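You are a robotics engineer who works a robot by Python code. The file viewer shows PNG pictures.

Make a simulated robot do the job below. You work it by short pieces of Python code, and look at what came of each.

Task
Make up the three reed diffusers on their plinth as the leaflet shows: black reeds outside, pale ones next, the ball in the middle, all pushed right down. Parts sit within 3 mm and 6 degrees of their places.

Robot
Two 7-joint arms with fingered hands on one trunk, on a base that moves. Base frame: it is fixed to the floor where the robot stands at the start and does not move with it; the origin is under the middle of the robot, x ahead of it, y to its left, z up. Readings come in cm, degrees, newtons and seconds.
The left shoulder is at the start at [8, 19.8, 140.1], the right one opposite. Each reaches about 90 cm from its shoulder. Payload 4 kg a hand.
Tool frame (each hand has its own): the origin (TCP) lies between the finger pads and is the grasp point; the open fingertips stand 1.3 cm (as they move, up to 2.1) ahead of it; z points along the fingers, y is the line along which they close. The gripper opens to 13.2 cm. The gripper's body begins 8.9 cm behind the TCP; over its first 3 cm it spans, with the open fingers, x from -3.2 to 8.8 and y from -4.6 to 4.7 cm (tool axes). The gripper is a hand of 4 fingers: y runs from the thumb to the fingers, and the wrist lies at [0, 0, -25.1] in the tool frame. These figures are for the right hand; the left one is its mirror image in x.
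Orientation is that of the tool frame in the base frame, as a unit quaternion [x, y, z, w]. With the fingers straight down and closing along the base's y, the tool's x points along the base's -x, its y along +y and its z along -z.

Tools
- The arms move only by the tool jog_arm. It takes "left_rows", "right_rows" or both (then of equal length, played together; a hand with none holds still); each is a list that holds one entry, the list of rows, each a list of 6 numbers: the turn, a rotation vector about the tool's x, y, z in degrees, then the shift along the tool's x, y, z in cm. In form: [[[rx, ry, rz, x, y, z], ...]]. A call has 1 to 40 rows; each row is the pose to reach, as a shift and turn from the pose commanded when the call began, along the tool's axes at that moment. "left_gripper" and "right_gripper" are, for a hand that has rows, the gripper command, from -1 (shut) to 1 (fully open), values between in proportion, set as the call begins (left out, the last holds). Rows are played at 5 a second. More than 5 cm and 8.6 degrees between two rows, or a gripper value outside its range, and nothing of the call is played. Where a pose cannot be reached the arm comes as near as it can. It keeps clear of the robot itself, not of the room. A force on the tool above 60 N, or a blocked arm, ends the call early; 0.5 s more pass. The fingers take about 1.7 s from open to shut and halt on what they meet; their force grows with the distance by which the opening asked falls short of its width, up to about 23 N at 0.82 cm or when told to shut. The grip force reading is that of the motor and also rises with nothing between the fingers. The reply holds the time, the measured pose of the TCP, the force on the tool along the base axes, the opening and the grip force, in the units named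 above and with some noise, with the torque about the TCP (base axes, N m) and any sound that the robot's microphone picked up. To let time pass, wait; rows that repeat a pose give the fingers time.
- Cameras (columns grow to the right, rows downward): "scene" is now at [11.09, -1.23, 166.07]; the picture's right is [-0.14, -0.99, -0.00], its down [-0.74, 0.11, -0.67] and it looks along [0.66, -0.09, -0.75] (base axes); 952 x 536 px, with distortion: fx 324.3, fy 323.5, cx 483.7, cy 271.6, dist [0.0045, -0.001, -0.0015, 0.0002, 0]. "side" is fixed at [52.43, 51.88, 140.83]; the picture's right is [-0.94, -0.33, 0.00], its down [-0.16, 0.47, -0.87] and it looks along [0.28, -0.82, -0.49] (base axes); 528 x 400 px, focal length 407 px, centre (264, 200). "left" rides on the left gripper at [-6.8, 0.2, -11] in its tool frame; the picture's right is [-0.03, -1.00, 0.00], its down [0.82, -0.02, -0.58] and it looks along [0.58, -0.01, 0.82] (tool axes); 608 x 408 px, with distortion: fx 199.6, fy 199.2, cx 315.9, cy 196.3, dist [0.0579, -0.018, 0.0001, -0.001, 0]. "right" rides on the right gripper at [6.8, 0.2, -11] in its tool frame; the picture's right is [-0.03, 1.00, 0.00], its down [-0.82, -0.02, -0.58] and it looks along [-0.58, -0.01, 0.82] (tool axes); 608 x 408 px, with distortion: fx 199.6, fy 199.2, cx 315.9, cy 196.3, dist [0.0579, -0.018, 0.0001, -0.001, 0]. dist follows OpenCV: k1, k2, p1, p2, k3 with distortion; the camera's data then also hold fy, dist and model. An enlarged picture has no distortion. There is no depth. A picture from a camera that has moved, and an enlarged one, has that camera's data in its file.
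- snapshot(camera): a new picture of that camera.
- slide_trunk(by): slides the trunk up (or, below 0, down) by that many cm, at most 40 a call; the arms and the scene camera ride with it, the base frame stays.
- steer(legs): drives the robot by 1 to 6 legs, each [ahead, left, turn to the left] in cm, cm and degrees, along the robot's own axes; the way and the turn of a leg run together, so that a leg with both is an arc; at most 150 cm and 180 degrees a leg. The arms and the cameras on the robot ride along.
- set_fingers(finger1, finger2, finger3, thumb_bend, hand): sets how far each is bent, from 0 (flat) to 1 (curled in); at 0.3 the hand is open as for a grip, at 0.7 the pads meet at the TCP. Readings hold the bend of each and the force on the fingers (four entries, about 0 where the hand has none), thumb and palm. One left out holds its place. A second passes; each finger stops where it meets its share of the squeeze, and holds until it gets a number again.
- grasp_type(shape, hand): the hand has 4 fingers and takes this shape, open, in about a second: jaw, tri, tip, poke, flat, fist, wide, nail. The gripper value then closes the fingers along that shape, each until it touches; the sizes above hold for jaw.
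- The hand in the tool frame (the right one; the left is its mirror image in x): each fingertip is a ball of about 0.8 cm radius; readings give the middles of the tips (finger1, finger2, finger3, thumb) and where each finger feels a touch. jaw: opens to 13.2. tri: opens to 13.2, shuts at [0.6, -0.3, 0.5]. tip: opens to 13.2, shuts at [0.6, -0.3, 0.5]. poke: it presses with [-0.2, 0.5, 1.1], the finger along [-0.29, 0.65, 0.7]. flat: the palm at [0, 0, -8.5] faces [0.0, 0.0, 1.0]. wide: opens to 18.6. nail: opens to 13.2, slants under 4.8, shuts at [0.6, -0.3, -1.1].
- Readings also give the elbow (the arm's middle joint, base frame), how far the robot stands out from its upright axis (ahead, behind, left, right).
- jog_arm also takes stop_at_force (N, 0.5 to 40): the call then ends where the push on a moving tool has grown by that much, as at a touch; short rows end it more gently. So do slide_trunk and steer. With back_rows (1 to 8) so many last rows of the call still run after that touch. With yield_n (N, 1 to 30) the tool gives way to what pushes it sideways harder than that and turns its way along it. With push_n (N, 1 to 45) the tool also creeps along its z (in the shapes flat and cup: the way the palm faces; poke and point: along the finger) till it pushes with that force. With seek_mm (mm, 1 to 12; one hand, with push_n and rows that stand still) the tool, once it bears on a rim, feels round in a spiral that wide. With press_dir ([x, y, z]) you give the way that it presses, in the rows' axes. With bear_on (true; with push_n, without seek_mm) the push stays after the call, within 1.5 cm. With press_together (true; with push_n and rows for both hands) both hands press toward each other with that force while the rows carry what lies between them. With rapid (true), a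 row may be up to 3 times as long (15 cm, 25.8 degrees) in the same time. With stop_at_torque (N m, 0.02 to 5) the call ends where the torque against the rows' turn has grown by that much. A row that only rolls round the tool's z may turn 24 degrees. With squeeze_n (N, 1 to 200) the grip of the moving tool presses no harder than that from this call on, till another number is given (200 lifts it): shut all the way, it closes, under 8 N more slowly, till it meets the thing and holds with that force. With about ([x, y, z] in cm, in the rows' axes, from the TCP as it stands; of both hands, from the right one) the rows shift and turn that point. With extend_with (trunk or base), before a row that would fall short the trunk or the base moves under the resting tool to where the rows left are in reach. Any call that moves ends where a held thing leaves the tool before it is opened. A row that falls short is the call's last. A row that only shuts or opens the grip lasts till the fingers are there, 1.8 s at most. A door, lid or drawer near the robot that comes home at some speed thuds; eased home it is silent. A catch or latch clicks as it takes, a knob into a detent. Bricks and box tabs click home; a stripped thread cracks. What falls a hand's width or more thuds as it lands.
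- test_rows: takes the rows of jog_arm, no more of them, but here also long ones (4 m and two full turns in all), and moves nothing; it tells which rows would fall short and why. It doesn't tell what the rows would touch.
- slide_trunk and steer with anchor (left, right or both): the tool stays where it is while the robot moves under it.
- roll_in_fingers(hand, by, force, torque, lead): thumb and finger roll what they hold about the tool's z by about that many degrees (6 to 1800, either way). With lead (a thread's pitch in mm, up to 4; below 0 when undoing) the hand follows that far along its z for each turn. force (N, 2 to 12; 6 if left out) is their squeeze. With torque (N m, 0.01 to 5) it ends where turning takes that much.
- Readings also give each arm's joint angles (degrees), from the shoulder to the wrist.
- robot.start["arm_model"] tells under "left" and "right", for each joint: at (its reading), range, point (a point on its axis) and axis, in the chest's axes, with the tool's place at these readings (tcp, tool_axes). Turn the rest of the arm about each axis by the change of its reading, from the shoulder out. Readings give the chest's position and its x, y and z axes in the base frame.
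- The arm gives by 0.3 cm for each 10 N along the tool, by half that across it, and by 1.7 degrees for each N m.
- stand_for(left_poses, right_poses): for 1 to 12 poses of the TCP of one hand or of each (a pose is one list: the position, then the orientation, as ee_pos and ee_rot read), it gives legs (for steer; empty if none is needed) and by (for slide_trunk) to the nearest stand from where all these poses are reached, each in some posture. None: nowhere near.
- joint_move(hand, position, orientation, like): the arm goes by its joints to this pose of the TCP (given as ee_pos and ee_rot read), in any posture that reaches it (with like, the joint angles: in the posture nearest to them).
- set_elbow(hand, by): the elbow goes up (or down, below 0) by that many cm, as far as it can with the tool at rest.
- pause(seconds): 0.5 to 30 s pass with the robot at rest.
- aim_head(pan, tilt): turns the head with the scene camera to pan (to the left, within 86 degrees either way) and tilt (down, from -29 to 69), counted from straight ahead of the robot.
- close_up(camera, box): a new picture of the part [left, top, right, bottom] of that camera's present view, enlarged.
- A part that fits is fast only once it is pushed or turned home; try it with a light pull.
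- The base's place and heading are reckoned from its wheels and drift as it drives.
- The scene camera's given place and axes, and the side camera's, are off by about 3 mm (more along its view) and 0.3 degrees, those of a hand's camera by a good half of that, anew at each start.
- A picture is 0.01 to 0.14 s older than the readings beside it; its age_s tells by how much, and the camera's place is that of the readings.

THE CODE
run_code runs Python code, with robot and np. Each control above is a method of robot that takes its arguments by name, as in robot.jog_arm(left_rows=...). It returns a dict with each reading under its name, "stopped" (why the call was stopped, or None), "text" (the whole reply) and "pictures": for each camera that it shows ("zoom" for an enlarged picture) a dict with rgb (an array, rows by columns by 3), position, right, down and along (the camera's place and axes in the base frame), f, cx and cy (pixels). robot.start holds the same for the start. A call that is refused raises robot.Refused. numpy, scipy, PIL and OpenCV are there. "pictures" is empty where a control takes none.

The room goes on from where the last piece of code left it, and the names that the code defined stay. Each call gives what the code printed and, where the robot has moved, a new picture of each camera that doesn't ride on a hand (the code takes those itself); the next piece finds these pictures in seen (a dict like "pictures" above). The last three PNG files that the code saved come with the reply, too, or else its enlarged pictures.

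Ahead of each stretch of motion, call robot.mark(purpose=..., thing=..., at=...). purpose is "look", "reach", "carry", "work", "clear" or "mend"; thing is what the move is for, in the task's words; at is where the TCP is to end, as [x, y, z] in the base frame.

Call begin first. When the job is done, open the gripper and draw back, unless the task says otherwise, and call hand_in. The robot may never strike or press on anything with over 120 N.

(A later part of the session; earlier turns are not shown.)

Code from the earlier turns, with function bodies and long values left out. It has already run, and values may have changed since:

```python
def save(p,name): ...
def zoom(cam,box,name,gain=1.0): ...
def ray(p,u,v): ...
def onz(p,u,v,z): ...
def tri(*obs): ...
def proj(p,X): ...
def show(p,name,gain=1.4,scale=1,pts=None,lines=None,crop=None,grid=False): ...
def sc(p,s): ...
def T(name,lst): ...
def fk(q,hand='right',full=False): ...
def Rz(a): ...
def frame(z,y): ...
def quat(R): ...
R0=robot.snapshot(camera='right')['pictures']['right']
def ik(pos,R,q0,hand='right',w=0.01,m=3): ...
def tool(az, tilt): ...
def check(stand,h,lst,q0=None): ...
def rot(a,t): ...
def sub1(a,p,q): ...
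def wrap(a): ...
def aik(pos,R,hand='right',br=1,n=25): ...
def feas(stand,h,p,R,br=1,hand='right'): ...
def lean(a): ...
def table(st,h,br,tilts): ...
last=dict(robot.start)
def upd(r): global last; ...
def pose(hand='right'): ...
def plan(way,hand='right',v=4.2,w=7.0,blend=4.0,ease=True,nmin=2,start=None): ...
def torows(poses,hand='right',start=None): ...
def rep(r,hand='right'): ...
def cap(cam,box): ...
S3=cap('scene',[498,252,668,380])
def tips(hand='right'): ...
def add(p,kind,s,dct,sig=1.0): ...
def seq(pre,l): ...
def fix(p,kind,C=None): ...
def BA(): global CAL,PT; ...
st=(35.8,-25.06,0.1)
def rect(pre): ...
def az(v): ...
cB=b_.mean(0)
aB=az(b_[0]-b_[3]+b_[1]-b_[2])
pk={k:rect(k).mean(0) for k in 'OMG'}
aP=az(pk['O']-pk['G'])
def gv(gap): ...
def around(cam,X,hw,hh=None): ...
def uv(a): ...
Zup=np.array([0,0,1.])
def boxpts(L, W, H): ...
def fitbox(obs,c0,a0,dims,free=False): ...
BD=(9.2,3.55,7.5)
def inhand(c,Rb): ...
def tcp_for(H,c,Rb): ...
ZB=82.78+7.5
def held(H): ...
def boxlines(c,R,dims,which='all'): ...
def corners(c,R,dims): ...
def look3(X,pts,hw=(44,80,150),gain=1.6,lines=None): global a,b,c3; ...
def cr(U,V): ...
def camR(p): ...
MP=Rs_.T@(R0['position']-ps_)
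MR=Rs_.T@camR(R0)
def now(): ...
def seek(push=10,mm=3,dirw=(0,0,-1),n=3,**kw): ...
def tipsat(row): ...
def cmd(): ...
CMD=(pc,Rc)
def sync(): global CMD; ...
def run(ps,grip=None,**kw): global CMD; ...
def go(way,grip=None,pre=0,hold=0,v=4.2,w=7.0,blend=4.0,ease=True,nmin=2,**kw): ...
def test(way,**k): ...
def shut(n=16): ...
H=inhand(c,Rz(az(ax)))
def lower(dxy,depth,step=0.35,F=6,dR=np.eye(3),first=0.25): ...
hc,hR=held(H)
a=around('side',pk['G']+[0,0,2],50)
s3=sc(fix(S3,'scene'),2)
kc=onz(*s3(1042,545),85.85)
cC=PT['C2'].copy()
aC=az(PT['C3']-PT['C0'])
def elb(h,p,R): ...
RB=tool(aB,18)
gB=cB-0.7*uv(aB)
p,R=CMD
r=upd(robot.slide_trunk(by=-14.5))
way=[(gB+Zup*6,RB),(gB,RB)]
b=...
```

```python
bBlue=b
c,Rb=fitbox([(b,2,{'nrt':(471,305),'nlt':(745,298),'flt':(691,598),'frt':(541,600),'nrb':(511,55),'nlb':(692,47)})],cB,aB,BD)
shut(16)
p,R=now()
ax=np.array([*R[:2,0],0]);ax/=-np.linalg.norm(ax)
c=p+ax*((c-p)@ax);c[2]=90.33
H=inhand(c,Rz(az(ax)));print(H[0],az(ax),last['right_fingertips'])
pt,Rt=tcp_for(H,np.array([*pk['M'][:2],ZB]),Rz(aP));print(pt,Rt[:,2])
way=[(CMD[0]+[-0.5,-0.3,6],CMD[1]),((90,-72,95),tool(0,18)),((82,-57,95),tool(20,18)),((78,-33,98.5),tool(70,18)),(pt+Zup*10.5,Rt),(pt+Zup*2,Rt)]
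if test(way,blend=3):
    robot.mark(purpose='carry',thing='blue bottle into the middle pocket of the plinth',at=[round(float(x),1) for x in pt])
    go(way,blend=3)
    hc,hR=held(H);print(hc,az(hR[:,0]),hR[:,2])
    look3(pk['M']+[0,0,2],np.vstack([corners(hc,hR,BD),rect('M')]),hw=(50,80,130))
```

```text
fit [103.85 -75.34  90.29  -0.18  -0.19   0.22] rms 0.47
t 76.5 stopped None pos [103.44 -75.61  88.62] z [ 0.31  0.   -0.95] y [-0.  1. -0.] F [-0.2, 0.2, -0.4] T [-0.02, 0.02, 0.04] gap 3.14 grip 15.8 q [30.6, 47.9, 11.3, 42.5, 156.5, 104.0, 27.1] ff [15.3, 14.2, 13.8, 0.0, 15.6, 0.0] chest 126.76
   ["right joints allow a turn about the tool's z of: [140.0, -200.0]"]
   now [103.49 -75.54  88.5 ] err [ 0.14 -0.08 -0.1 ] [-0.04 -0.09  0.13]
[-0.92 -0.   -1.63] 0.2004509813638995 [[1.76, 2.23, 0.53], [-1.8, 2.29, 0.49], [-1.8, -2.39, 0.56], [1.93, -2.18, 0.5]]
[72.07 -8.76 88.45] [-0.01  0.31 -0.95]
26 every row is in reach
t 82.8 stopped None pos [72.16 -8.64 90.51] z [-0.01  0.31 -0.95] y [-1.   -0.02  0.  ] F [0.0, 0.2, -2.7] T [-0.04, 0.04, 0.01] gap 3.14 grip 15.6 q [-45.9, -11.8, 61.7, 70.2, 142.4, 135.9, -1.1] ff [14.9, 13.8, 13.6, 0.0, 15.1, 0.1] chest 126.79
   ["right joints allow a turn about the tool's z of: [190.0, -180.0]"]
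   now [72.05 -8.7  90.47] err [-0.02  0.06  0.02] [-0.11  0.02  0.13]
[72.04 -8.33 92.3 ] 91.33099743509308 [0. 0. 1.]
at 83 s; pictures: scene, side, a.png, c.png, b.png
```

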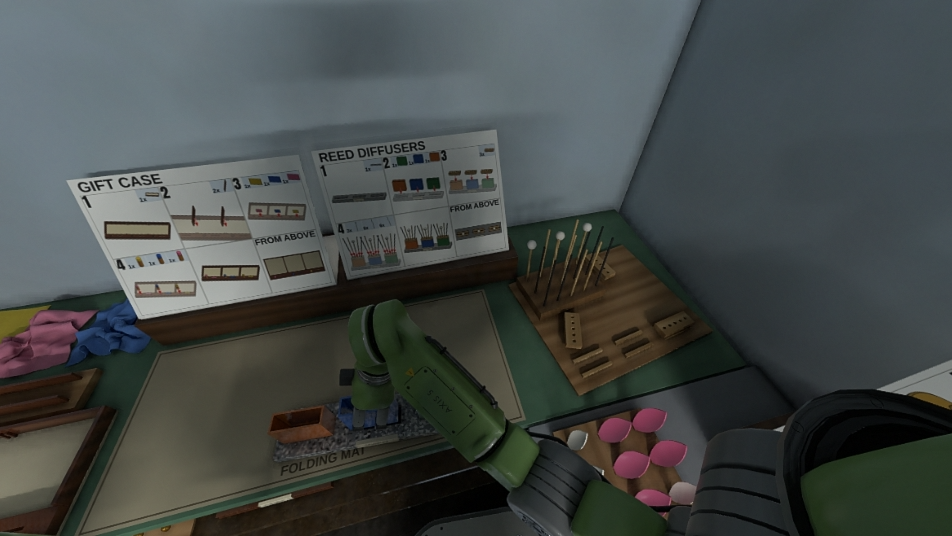

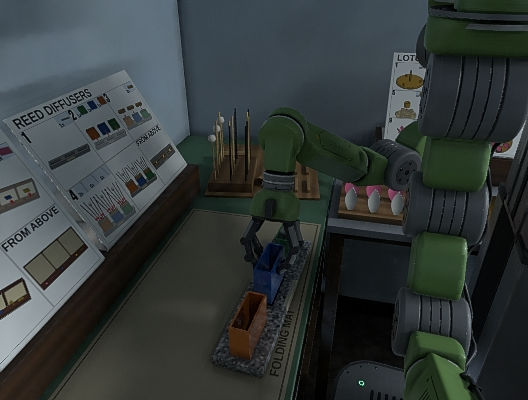

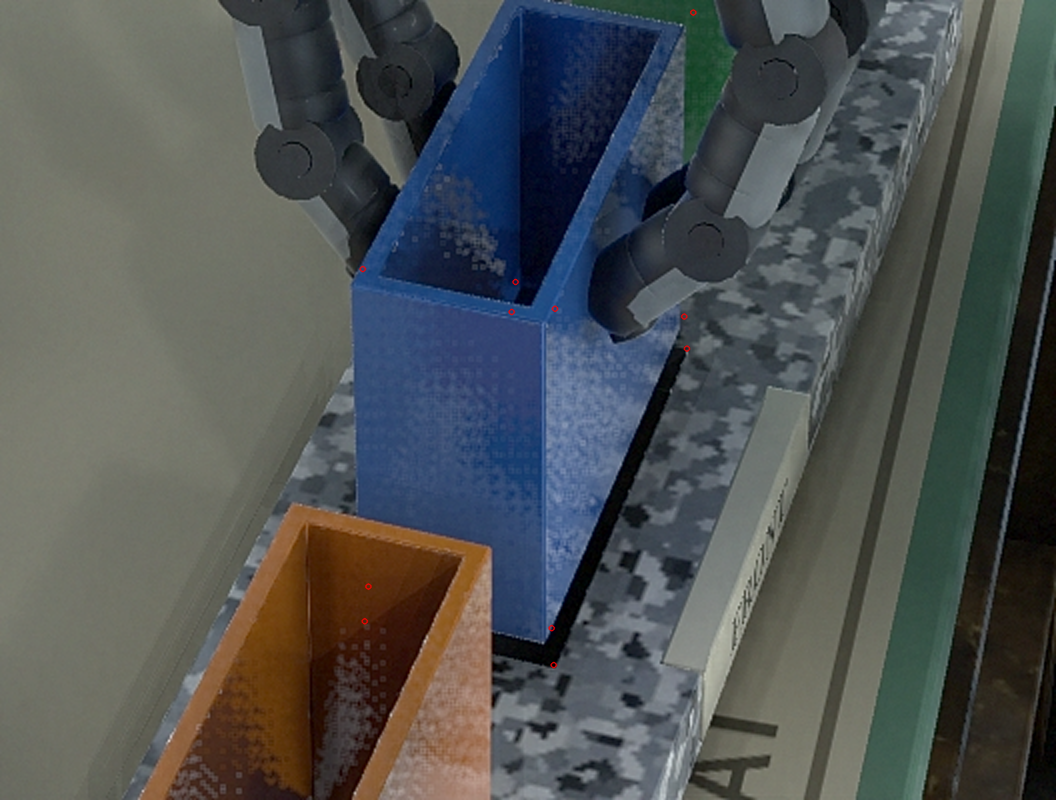

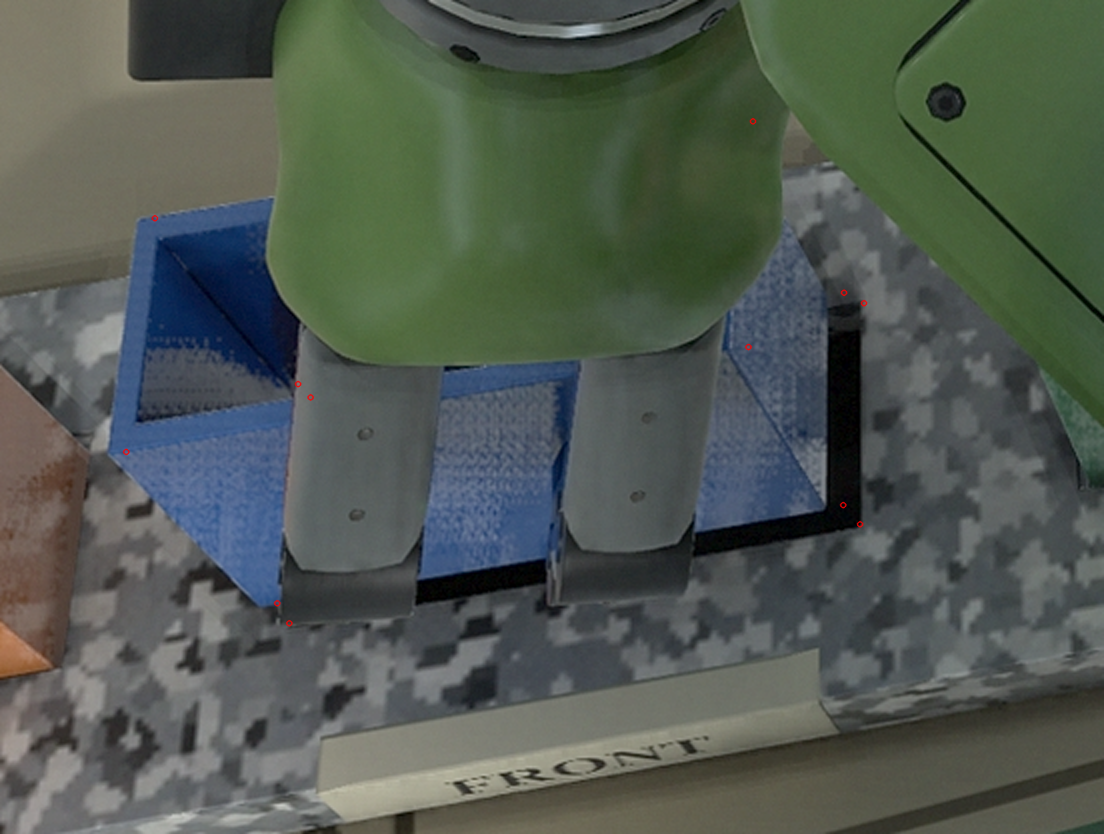

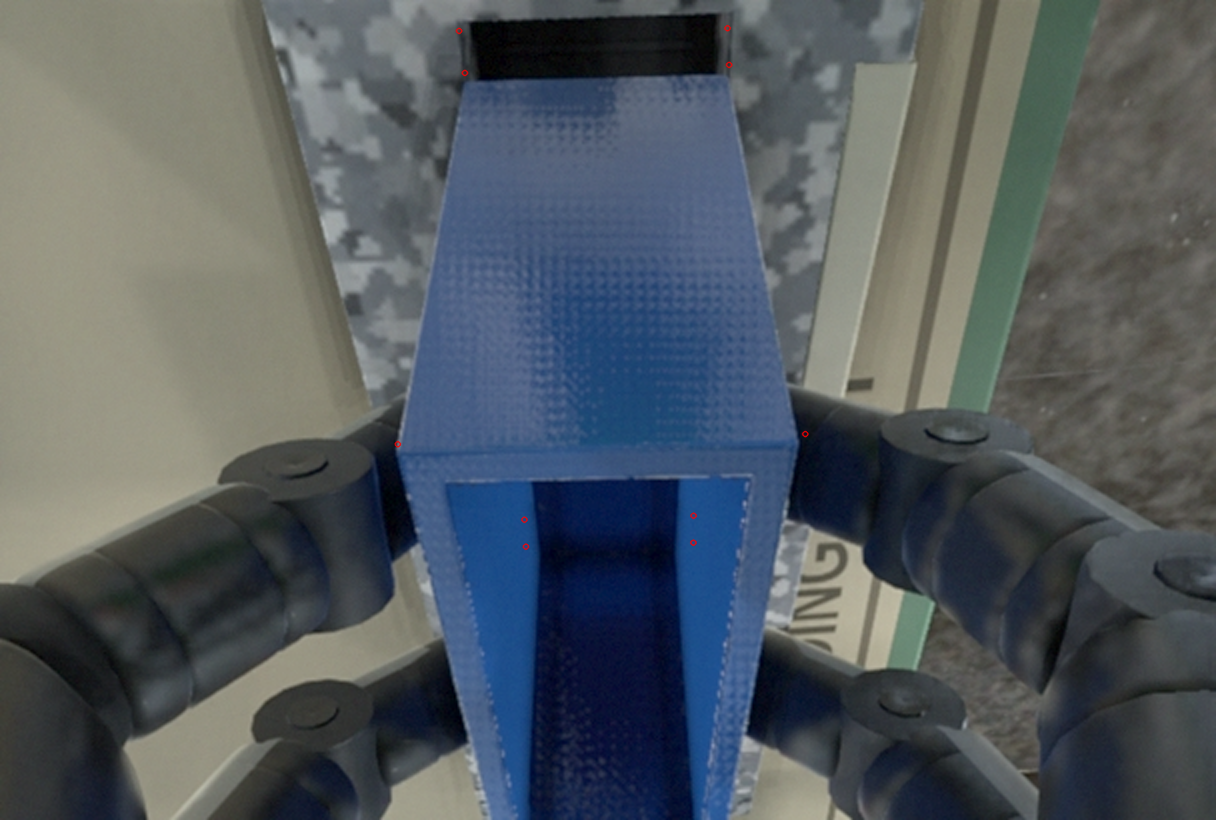

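```python
obs=[(a,2,{'frt':(352,281),'flt':(545,322),'nlt':(684,24),'flb':(546,642)}),(c3,2,{'frt':cr(137,220),'flt':cr(109,452),'nlb':cr(826,510),'nrb':cr(828,297)})]
c,Rb=fitbox(obs,hc,aP,BD)
foot=c-7.5*Rb[:,2];print(foot,pk['M']-foot,az(Rb[:,0]))
H=inhand(c,Rb)
dxy=(pk['M']-foot)[:2]
lower(dxy*0.9,2.4)
hc,hR=held(H);print(hc-7.5*hR[:,2],az(hR[:,0]))
a=around('side',pk['M']+[0,0,2],50);show(a,'a.png',1.6,2,pts=np.vstack([corners(np.array([*pk['M'][:2],ZB]),Rz(aP),BD)[::2],rect('M')]))
```

```text
fit [72.11 -8.04 92.2   0.54  0.05  0.14] rms 0.41
[72.04 -8.05 84.7 ] [ 0.02 -0.35 -0.78] 91.34339529777701
t 85.2 stopped stopped in row 9 (right hand): the force on the tool changed by as much as was asked; the commanded pose now lies on the row's line, as far along as the tool got pos [72.04 -9.07 88.41] z [-0.01  0.31 -0.95] y [-1.   -0.02  0.  ] F [-1.0, -0.2, -0.3] T [-0.01, -0.02, -0.01] gap 3.14 grip 16.0 q [-45.5, -12.5, 58.7, 71.7, 144.9, 132.3, 0.5] ff [15.8, 15.1, 14.6, 0.1, 15.9, 0.0] chest 126.78
   ["right joints allow a turn about the tool's z of: [180.0, -180.0]", "stopped in row 9 (right hand): the force on the tool changed by as much as was asked; the commanded pose now lies on the row's line, as far along as the tool got"]
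   now [72.02 -9.03 88.47] err [-0.04  0.05  0.01] [0.05 0.08 0.12]
[72.01 -8.36 82.7 ] 91.32828330473265
at 85 s; pictures: scene, side, a.png
```

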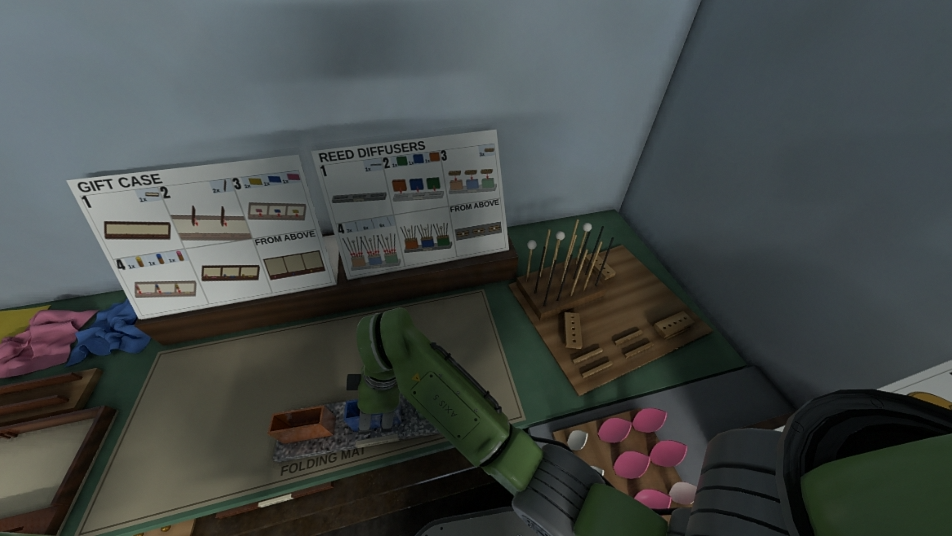

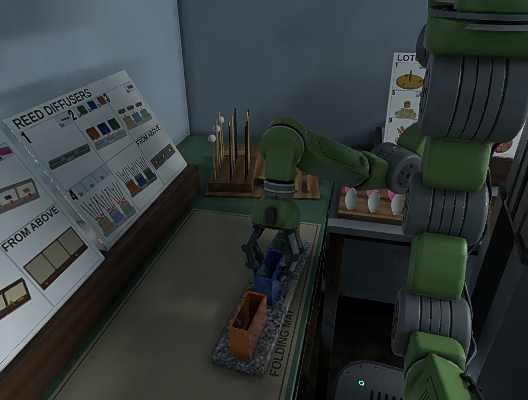

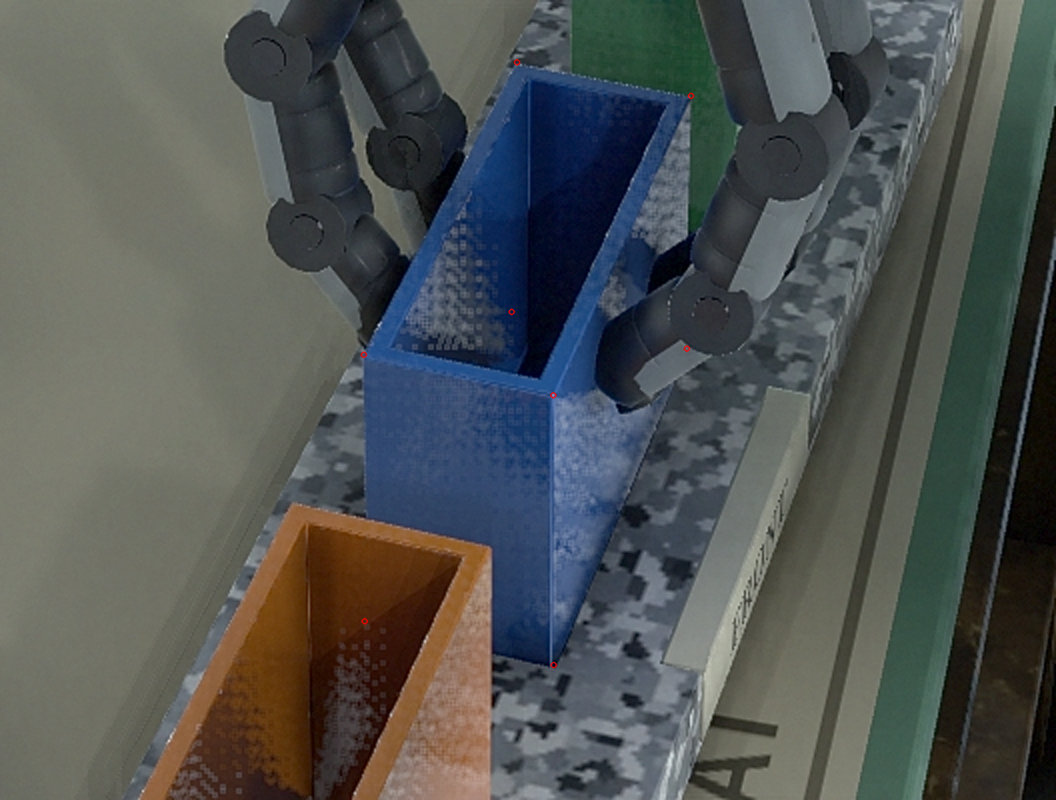

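```python
S6=around('scene',cC+[-3,2,0],45);show(S6,'a.png',2.0,2,pts=[PT[f'C{i}'] for i in range(4)],crop=(150,0,850,537))
S7=around('scene',PT['B2'],35);show(S7,'b.png',2.0,1,pts=[PT[f'B{i}'] for i in range(5)])
bb=sc(bBlue,2)
for uv_,z in [((960,167),84.88),((773,221),84.88),((866,236),84.88),((939,129),83.58),((763,183),83.58),((873,428),84.88),((1079,366),85.85),((1176,0),85.85)]:
    X=onz(*bb(*uv_),z);print(uv_,X,'along',round((X-cC)@uv(aC),2),'across',round((X-cC)@uv(aC+90),2))
```

```text
(960, 167) [100.7  -68.44  84.88] along -4.69 across 1.89
(773, 221) [101.8  -71.88  84.88] along -4.71 across -1.71
(866, 236) [102.22 -69.81  84.88] along -3.67 across 0.11
(939, 129) [100.62 -68.47  83.58] along -4.78 across 1.89
(763, 183) [101.72 -71.9   83.58] along -4.79 across -1.71
(873, 428) [108.87 -67.62  84.88] along 3.33 across 0.12
(1079, 366) [105.38 -63.97  85.85] along 1.15 across 4.68
(1176, 0) [ 97.58 -66.89  85.85] along -7.17 across 4.35
at 85 s; pictures: a.png, b.png
```

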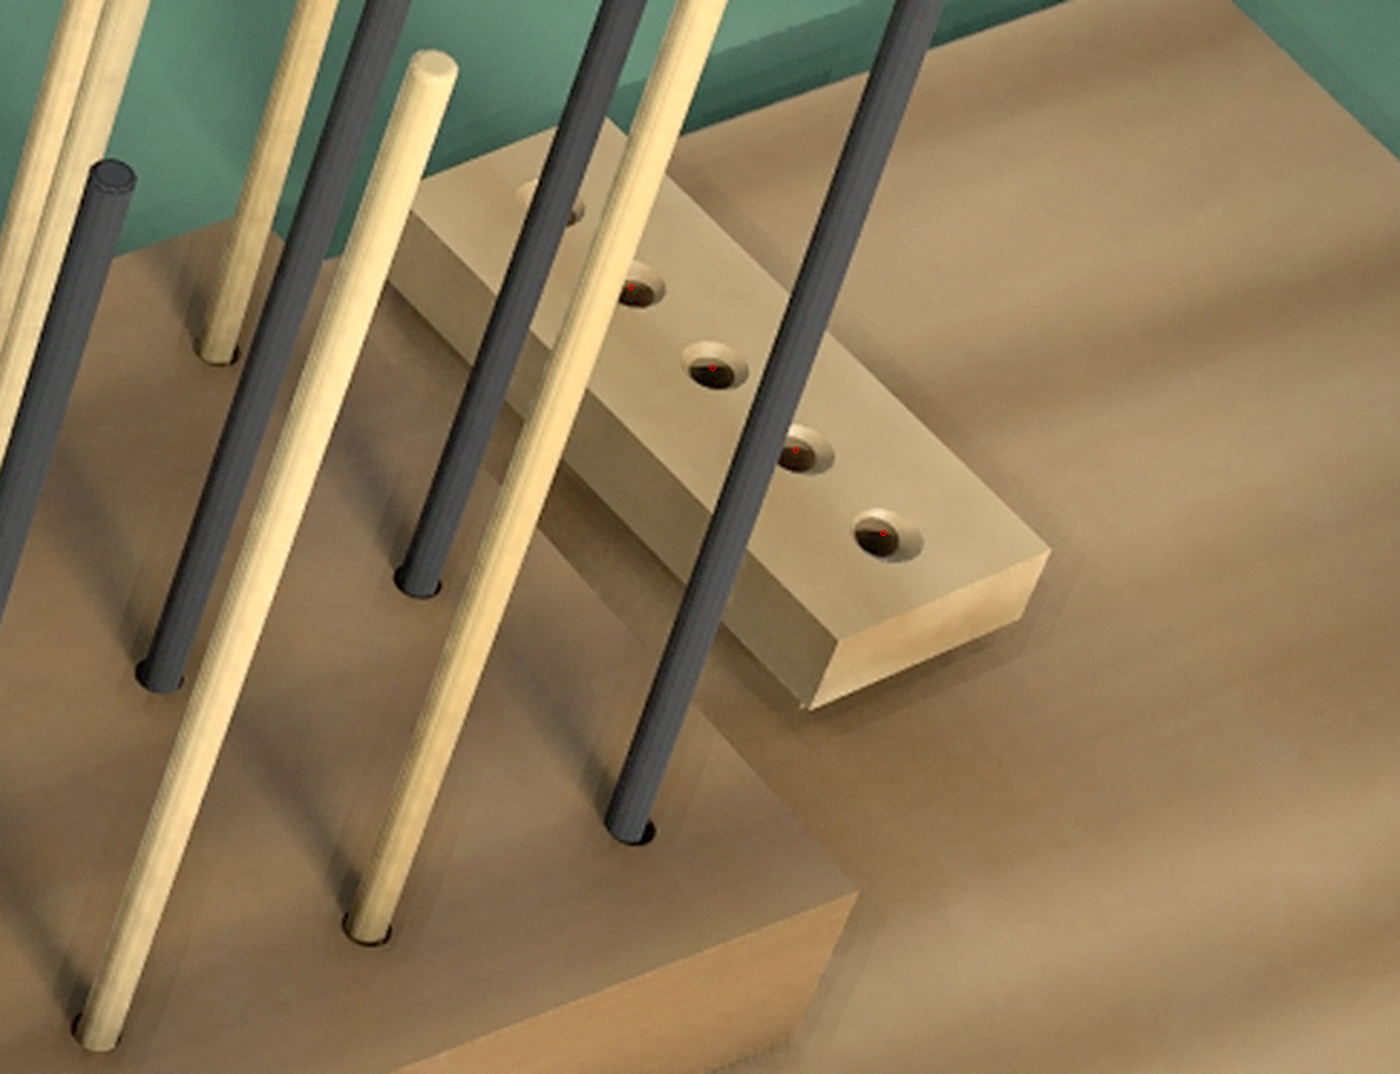

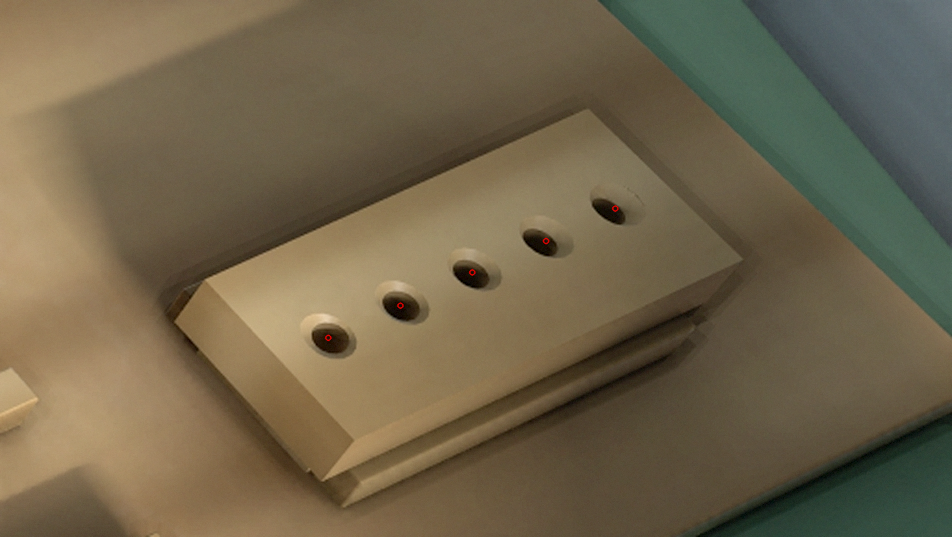

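```python
def intool(pic,U,V,s_,x):
    q={**pic,'position':MP,'right':MR[:,0],'down':MR[:,1],'along':MR[:,2]}
    o,d_=ray(q,(U+.5)/s_-.5,(V+.5)/s_-.5);return o+d_*(x-o[0])/d_[0]
print('gap13.2 DIP',intool(R0,922,300,2,2.7),'PIP',intool(R0,966,371,2,2.85),intool(R0,338,314,2,2.7))
print('gap5.35 DIP',intool(bBlue,908,295,2,2.7),intool(bBlue,327,319,2,2.7),'PIP',intool(bBlue,1077,402,2,2.85),'DIPedge',intool(bBlue,962,303,2,2.7),'PIPedge',intool(bBlue,1166,425,2,2.85))
print('gap3.14 DIP',intool(b,957,432,2,2.7),intool(b,298,464,2,2.7))
for h in (122,120,118,116,114):
    print(h,[[elb(h,(cC+g*uv(aC)-off*uv(aC+90))*[1,1,0]+[0,0,84.7],tool(aC,t)) for t in (9,12)] for g,off in ((-1.2,2.0),(-2,2.0))])
```

```text
gap13.2 DIP [ 2.7   7.03 -1.57] PIP [ 2.85  5.73 -5.01] [ 2.7  -7.33 -1.57]
gap5.35 DIP [ 2.7   4.78 -1.19] [ 2.7  -4.32 -1.57] PIP [ 2.85  5.28 -4.73] DIPedge [ 2.7   5.46 -1.55] PIPedge [ 2.85  5.92 -5.23]
gap3.14 DIP [ 2.7   3.86 -1.07] [ 2.7  -3.29 -1.51]
122 [[(-99,), (8, [73.0, -59.0, 111.0])], [(10, [73.0, -59.0, 112.0]), (10, [72.0, -59.0, 109.0])]]
120 [[(10, [74.0, -59.0, 112.0]), (10, [73.0, -59.0, 109.0])], [(13, [73.0, -59.0, 110.0]), (12, [72.0, -59.0, 107.0])]]
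118 [[(13, [74.0, -59.0, 110.0]), (13, [73.0, -59.0, 107.0])], [(15, [73.0, -59.0, 108.0]), (14, [72.0, -59.0, 106.0])]]
116 [[(15, [74.0, -59.0, 108.0]), (15, [73.0, -59.0, 105.0])], [(18, [73.0, -59.0, 106.0]), (17, [72.0, -59.0, 104.0])]]
114 [[(18, [74.0, -59.0, 106.0]), (17, [73.0, -59.0, 104.0])], [(20, [73.0, -59.0, 105.0]), (19, [73.0, -59.0, 103.0])]]
at 85 s; pictures: none, as the robot has not moved
```

```python
RC=tool(aC,9);gC=cC-1.6*uv(aC)-2.1*uv(aC+90);gC[2]=84.75
p,R=CMD
preC=gC-6.5*uv(aC);preC[2]=96
way=[(p+Zup*7,R),((78,-32,96.5),tool(70,18)),((84,-60,95),tool(35,15)),(preC,RC)]
assert test(way)
robot.mark(purpose='clear',thing='blue bottle',at=[72,-9,93])
run([CMD]*2,grip=gv(8.6))
robot.mark(purpose='reach',thing='lid behind the reed block',at=[round(float(x),1) for x in gC])
go(way)
r=upd(robot.slide_trunk(by=-5.7));rep(r);sync();print(CMD[0])
way=[(gC+Zup*3.2,RC)]
if test(way+[(gC,RC)],blend=1,v=3): 
    go(way,v=3)
    print(last['right_fingertips'])
    tp=tips();drop=np.vstack([np.c_[tp[:,:2],np.full(4,84.88)]])
    b=around('right',pose()[0]-Zup*2,190);show(b,'b.png',1.5,2,pts=drop)
    a=around('scene',pose()[0]-Zup*1,50);show(a,'a.png',2,1,pts=drop)
```

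```text
21 every row is in reach
t 87.0 stopped None pos [72.   -9.08 88.39] z [-0.01  0.31 -0.95] y [-1.   -0.02  0.  ] F [-0.5, 0.1, 0.0] T [-0.02, 0.01, -0.01] gap 8.31 grip 0.0 q [-45.5, -12.5, 58.7, 71.8, 144.9, 132.3, 0.6] ff [0.0, 0.1, 0.1, 0.0, 0.1, 0.0] chest 126.79
   ["right joints allow a turn about the tool's z of: [180.0, -180.0]"]
   now [71.99 -9.04 88.46] err [-0.07  0.04 -0.01] [0.04 0.06 0.1 ]
t 92.6 stopped None pos [ 98.86 -73.44  95.91] z [ 0.14  0.05 -0.99] y [-0.31  0.95 -0.  ] F [-0.1, 0.0, 0.1] T [0.02, 0.01, -0.01] gap 8.33 grip 0.1 q [30.0, 42.1, 35.2, 31.9, 140.2, 129.5, -3.2] ff [0.0, 0.0, 0.0, 0.0, 0.1, 0.0] chest 126.98
   ["right joints allow a turn about the tool's z of: [180.0, -170.0]"]
   now [ 98.81 -73.28  95.95] err [ 0.11  0.02 -0.05] [-0.18  0.11  0.15]
t 93.8 stopped None pos [ 98.86 -73.43  90.35] z [ 0.14  0.05 -0.99] y [-0.31  0.95 -0.  ] F [0.1, 0.0, -0.2] T [-0.03, 0.01, 0.01] gap 8.33 grip 0.0 q [30.0, 42.0, 36.0, 30.9, 140.4, 129.0, -2.9] ff [0.0, 0.1, 0.0, 0.0, 0.0, 0.1] chest 121.39
[ 98.81 -73.35  90.28]
6 every row is in reach
t 95.3 stopped None pos [104.85 -71.02  87.91] z [ 0.14  0.05 -0.99] y [-0.32  0.95  0.  ] F [0.2, 0.3, 0.7] T [0.0, 0.02, -0.02] gap 8.33 grip 0.0 q [25.5, 63.1, 11.3, 23.0, 150.2, 110.9, 10.5] ff [0.1, 0.0, 0.1, 0.0, 0.0, 0.1] chest 121.4
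   ["right joints allow a turn about the tool's z of: [160.0, -180.0]"]
   now [104.78 -71.21  88.01] err [-0.1   0.06  0.06] [-0.09  0.12  0.1 ]
[[1.78, 5.19, 0.56], [-1.74, 5.1, 0.52], [-1.87, -5.04, 0.49], [1.82, -5.16, 0.5]]
at 95 s; pictures: scene, side, b.png, a.png
```

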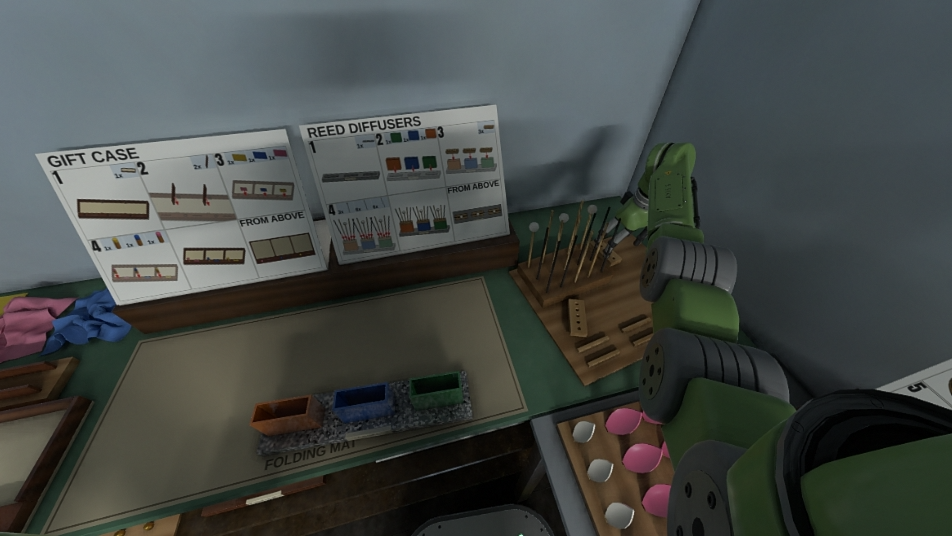

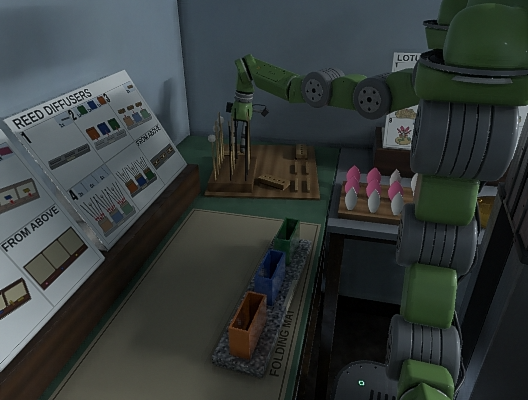

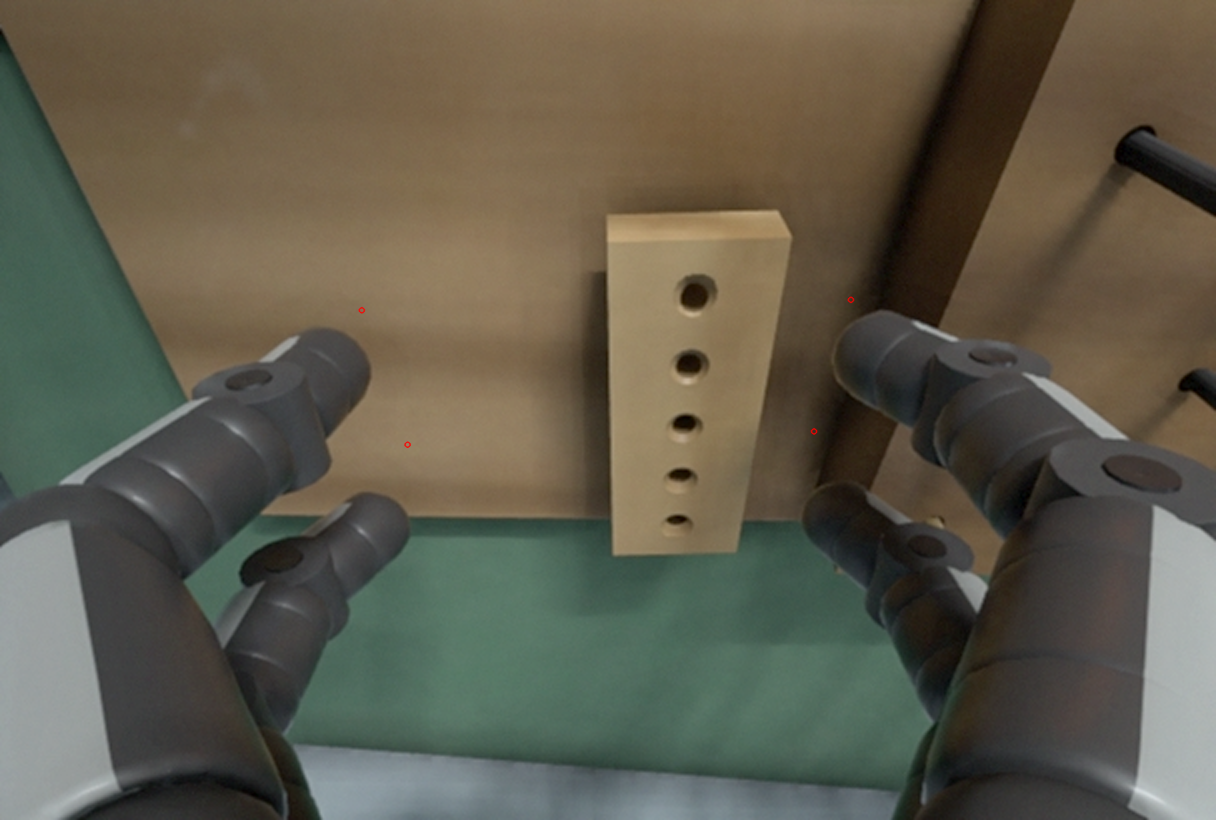

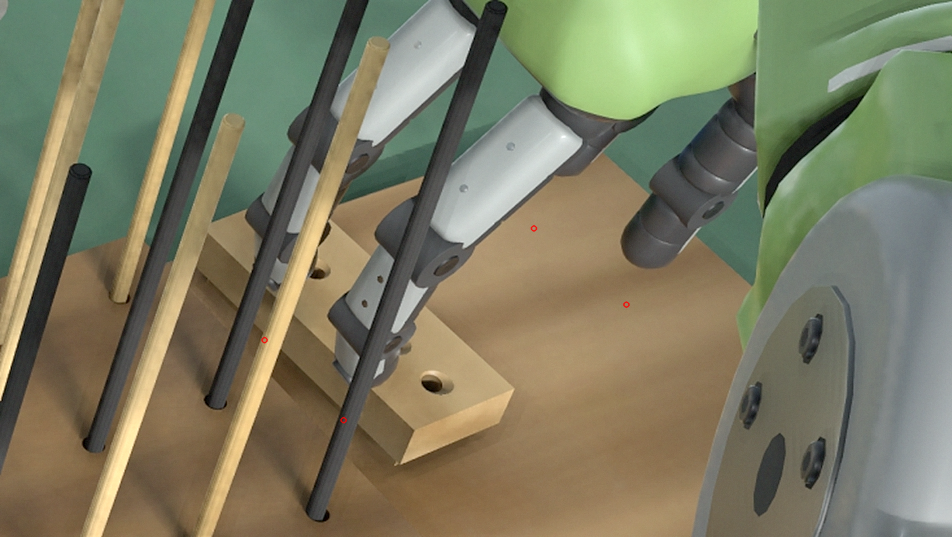

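```python
bb=sc(b,2);acr=lambda X: round(float((X-cC)@uv(aC+90)),2)
bl=[acr(onz(*bb(*u),85.85)) for u in [(1074,0),(950,300),(880,470)]];ld=[acr(onz(*bb(*u),84.88)) for u in [(792,238),(737,552)]]
print('block',bl,'lid',ld,'tips',[acr(x) for x in tp])
bC=b
sh=(np.mean(ld)+0.8+0.35)-np.mean([acr(x) for x in tp[:2]]);print(sh)
gC2=gC+uv(aC+90)*float(np.clip(sh,-0.35,0.1))
r=go([(gC2+Zup*2.2,RC),(gC2,RC)],v=0.5,blend=0.5,ease=False,stop_at_force=5)
if not r['stopped']:
    shut(14);print(last['right_fingertips'])
b=around('right',pose()[0],170);show(b,'b.png',1.5,2)
```

```text
block [4.94, 4.74, 4.56] lid [1.71, 1.72] tips [3.17, 3.09, -7.05, -7.18]
-0.2650000000000001
t 97.0 stopped None pos [105.   -71.65  84.87] z [ 0.14  0.05 -0.99] y [-0.32  0.95  0.  ] F [0.1, 0.5, 0.4] T [0.03, 0.0, -0.02] gap 8.33 grip 0.0 q [25.7, 67.3, 2.9, 21.4, 154.1, 102.9, 13.5] ff [0.1, 0.1, 0.1, 0.0, 0.0, 0.0] chest 121.4
   ["right joints allow a turn about the tool's z of: [160.0, -190.0]"]
   now [104.95 -71.55  84.79] err [-0.01 -0.02  0.04] [-0.03  0.13  0.13]
t 99.9 stopped None pos [104.99 -71.64  84.89] z [ 0.14  0.05 -0.99] y [-0.31  0.95 -0.  ] F [0.0, 1.1, 0.4] T [-0.02, 0.03, 0.0] gap 3.13 grip 13.8 q [25.7, 67.0, 3.2, 21.6, 154.1, 103.0, 13.5] ff [12.4, 12.5, 12.4, 0.0, 12.6, 0.0] chest 121.4
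   ["right joints allow a turn about the tool's z of: [160.0, -190.0]"]
   now [104.94 -71.54  84.8 ] err [-0.03 -0.02  0.05] [-0.04  0.1   0.11]
[[1.84, 2.27, 0.47], [-1.8, 2.3, 0.44], [-1.74, -2.32, 0.56], [1.8, -2.29, 0.5]]
at 100 s; pictures: scene, side, b.png
```

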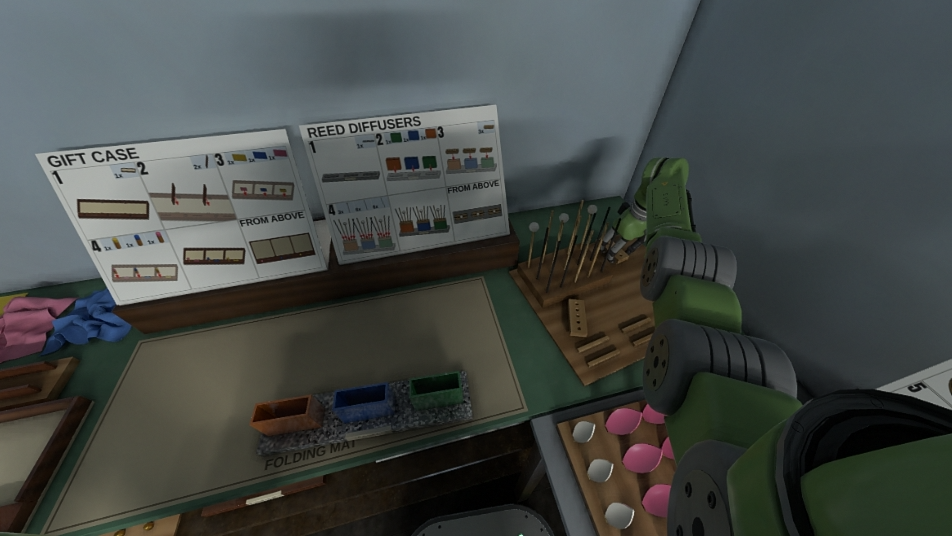

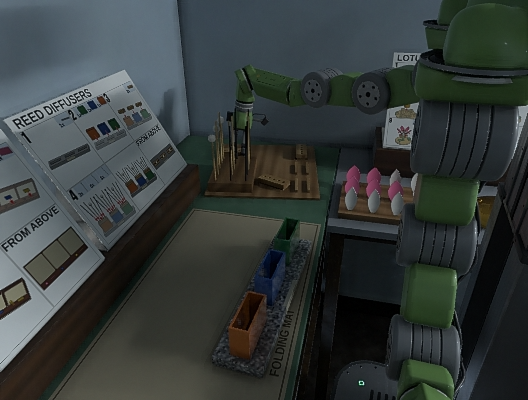

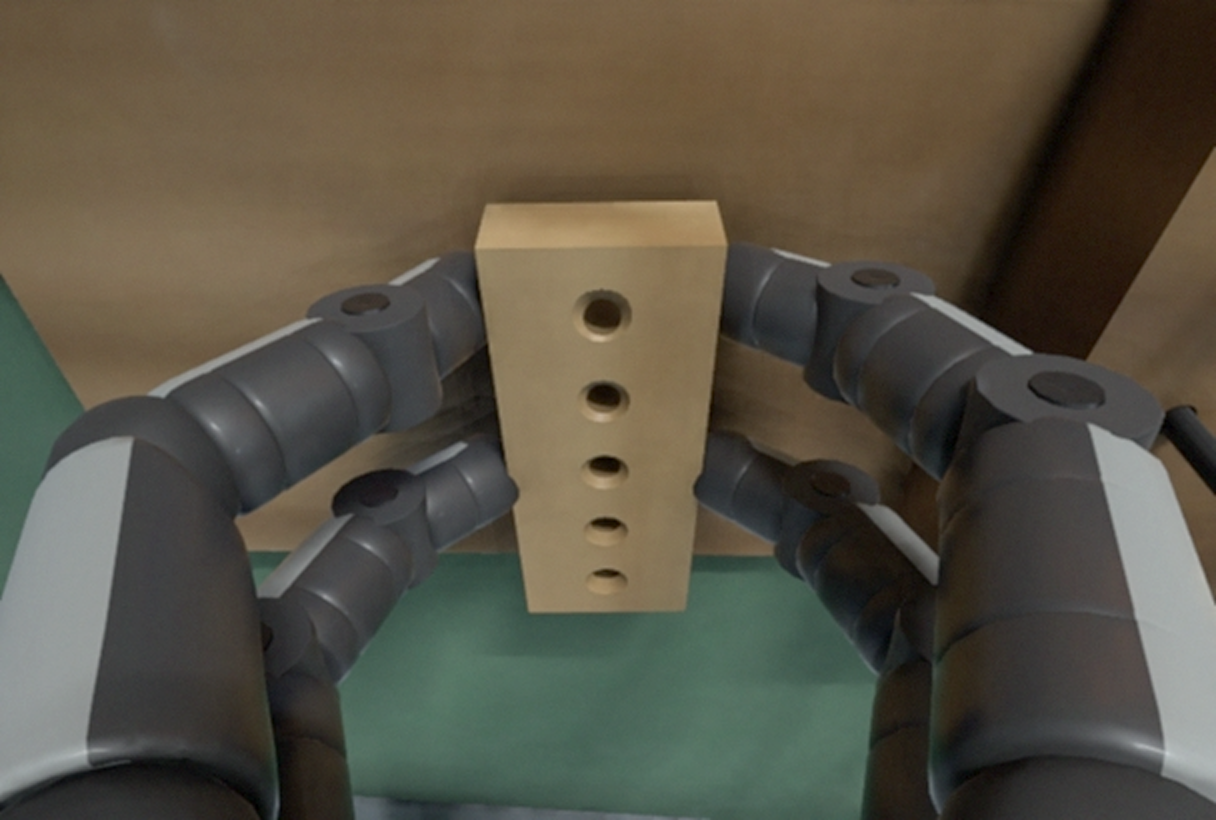

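```python
bLid=b
ob=[(b,2,{'nrt':(475,248),'nlt':(727,246),'flt':(686,611),'frt':(528,612),'nrb':(486,204),'nlb':(717,201)})]
LD=(9.2,3.58,1.3)
c,Rb=fitbox(ob,gC2,aC,LD)
H=inhand(c,Rb);print(H[0])
def onplane(o,d_,c,n): return o+d_*((c-o)@n)/(d_@n)
for u in [(602,315),(603,400),(604,471),(605,530),(606,580)]: print(Rb.T@(onplane(*ray(*sc(b,2)(*u)),c,Rb[:,2])-c))
for u in [(573,315),(633,315),(581,471),(629,471)]: print('rim',Rb.T@(onplane(*ray(*sc(b,2)(*u)),c,Rb[:,2])-c))
ZL=90.28+1.3
pt,Rt=tcp_for(H,np.array([*pk['O'][:2],ZL]),Rz(aP));print(pt,Rt[:,2])
robot.mark(purpose='carry',thing='lid onto the orange bottle',at=[round(float(x),1) for x in pt])
r=upd(robot.slide_trunk(by=15));rep(r);sync();print(CMD[0])
way=[((91,-72,99),tool(20,9)),((81,-56,98),tool(40,9)),((74,-25,97),Rt),(pt+Zup*5,Rt),(pt+Zup*1.6,Rt)]
if test(way,blend=3):
    go(way,blend=3)
    hc,hR=held(H);print(hc,az(hR[:,0]),hR[:,2])
    topO=np.array([*pk['O'][:2],ZB])
    look3(topO+[0,0,0],np.vstack([corners(hc,hR,LD),corners(topO,Rz(aP),BD)[::2]]),hw=(55,80,150))
```

```text
fit [106.28 -71.18  85.11   0.5    0.36  -0.6 ] rms 0.48
[-1.42 -0.08 -0.09]
[-3.45  0.    0.  ]
[-1.75 -0.01  0.  ]
[-0.03 -0.01 -0.  ]
[ 1.68 -0.01 -0.  ]
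[ 3.38 -0.01  0.  ]
rim [-3.45 -0.44  0.  ]
rim [-3.44  0.47  0.  ]
rim [-0.03 -0.44 -0.  ]
rim [-0.03  0.45 -0.  ]
[71.73  3.25 91.26] [ 0.    0.16 -0.99]
t 102.2 stopped None pos [105.12 -71.65  99.56] z [ 0.14  0.05 -0.99] y [-0.31  0.95 -0.  ] F [-0.3, 0.3, 0.2] T [0.05, -0.02, -0.03] gap 3.13 grip 14.2 q [25.8, 66.4, 4.3, 21.4, 153.8, 103.7, 13.2] ff [12.3, 12.5, 12.4, 0.1, 12.7, 0.1] chest 135.97
[104.98 -71.52  99.74]
25 every row is in reach
t 107.7 stopped None pos [71.31  3.41 92.91] z [ 0.    0.16 -0.99] y [-1.   -0.03 -0.01] F [-0.6, 0.1, -0.2] T [-0.01, -0.02, -0.03] gap 3.14 grip 14.2 q [-58.8, 20.8, 32.4, 51.9, 144.0, 119.6, 17.0] ff [12.1, 12.5, 12.3, 0.1, 12.2, 0.1] chest 136.09
   ["right joints allow a turn about the tool's z of: [150.0, -190.0]"]
   now [71.37  3.35 92.73] err [-0.36  0.1  -0.13] [ 0.17 -0.05  0.  ]
[71.41  4.74 93.05] 91.20298429056943 [-0. -0.  1.]
at 108 s; pictures: scene, side, a.png, c.png, b.png
```

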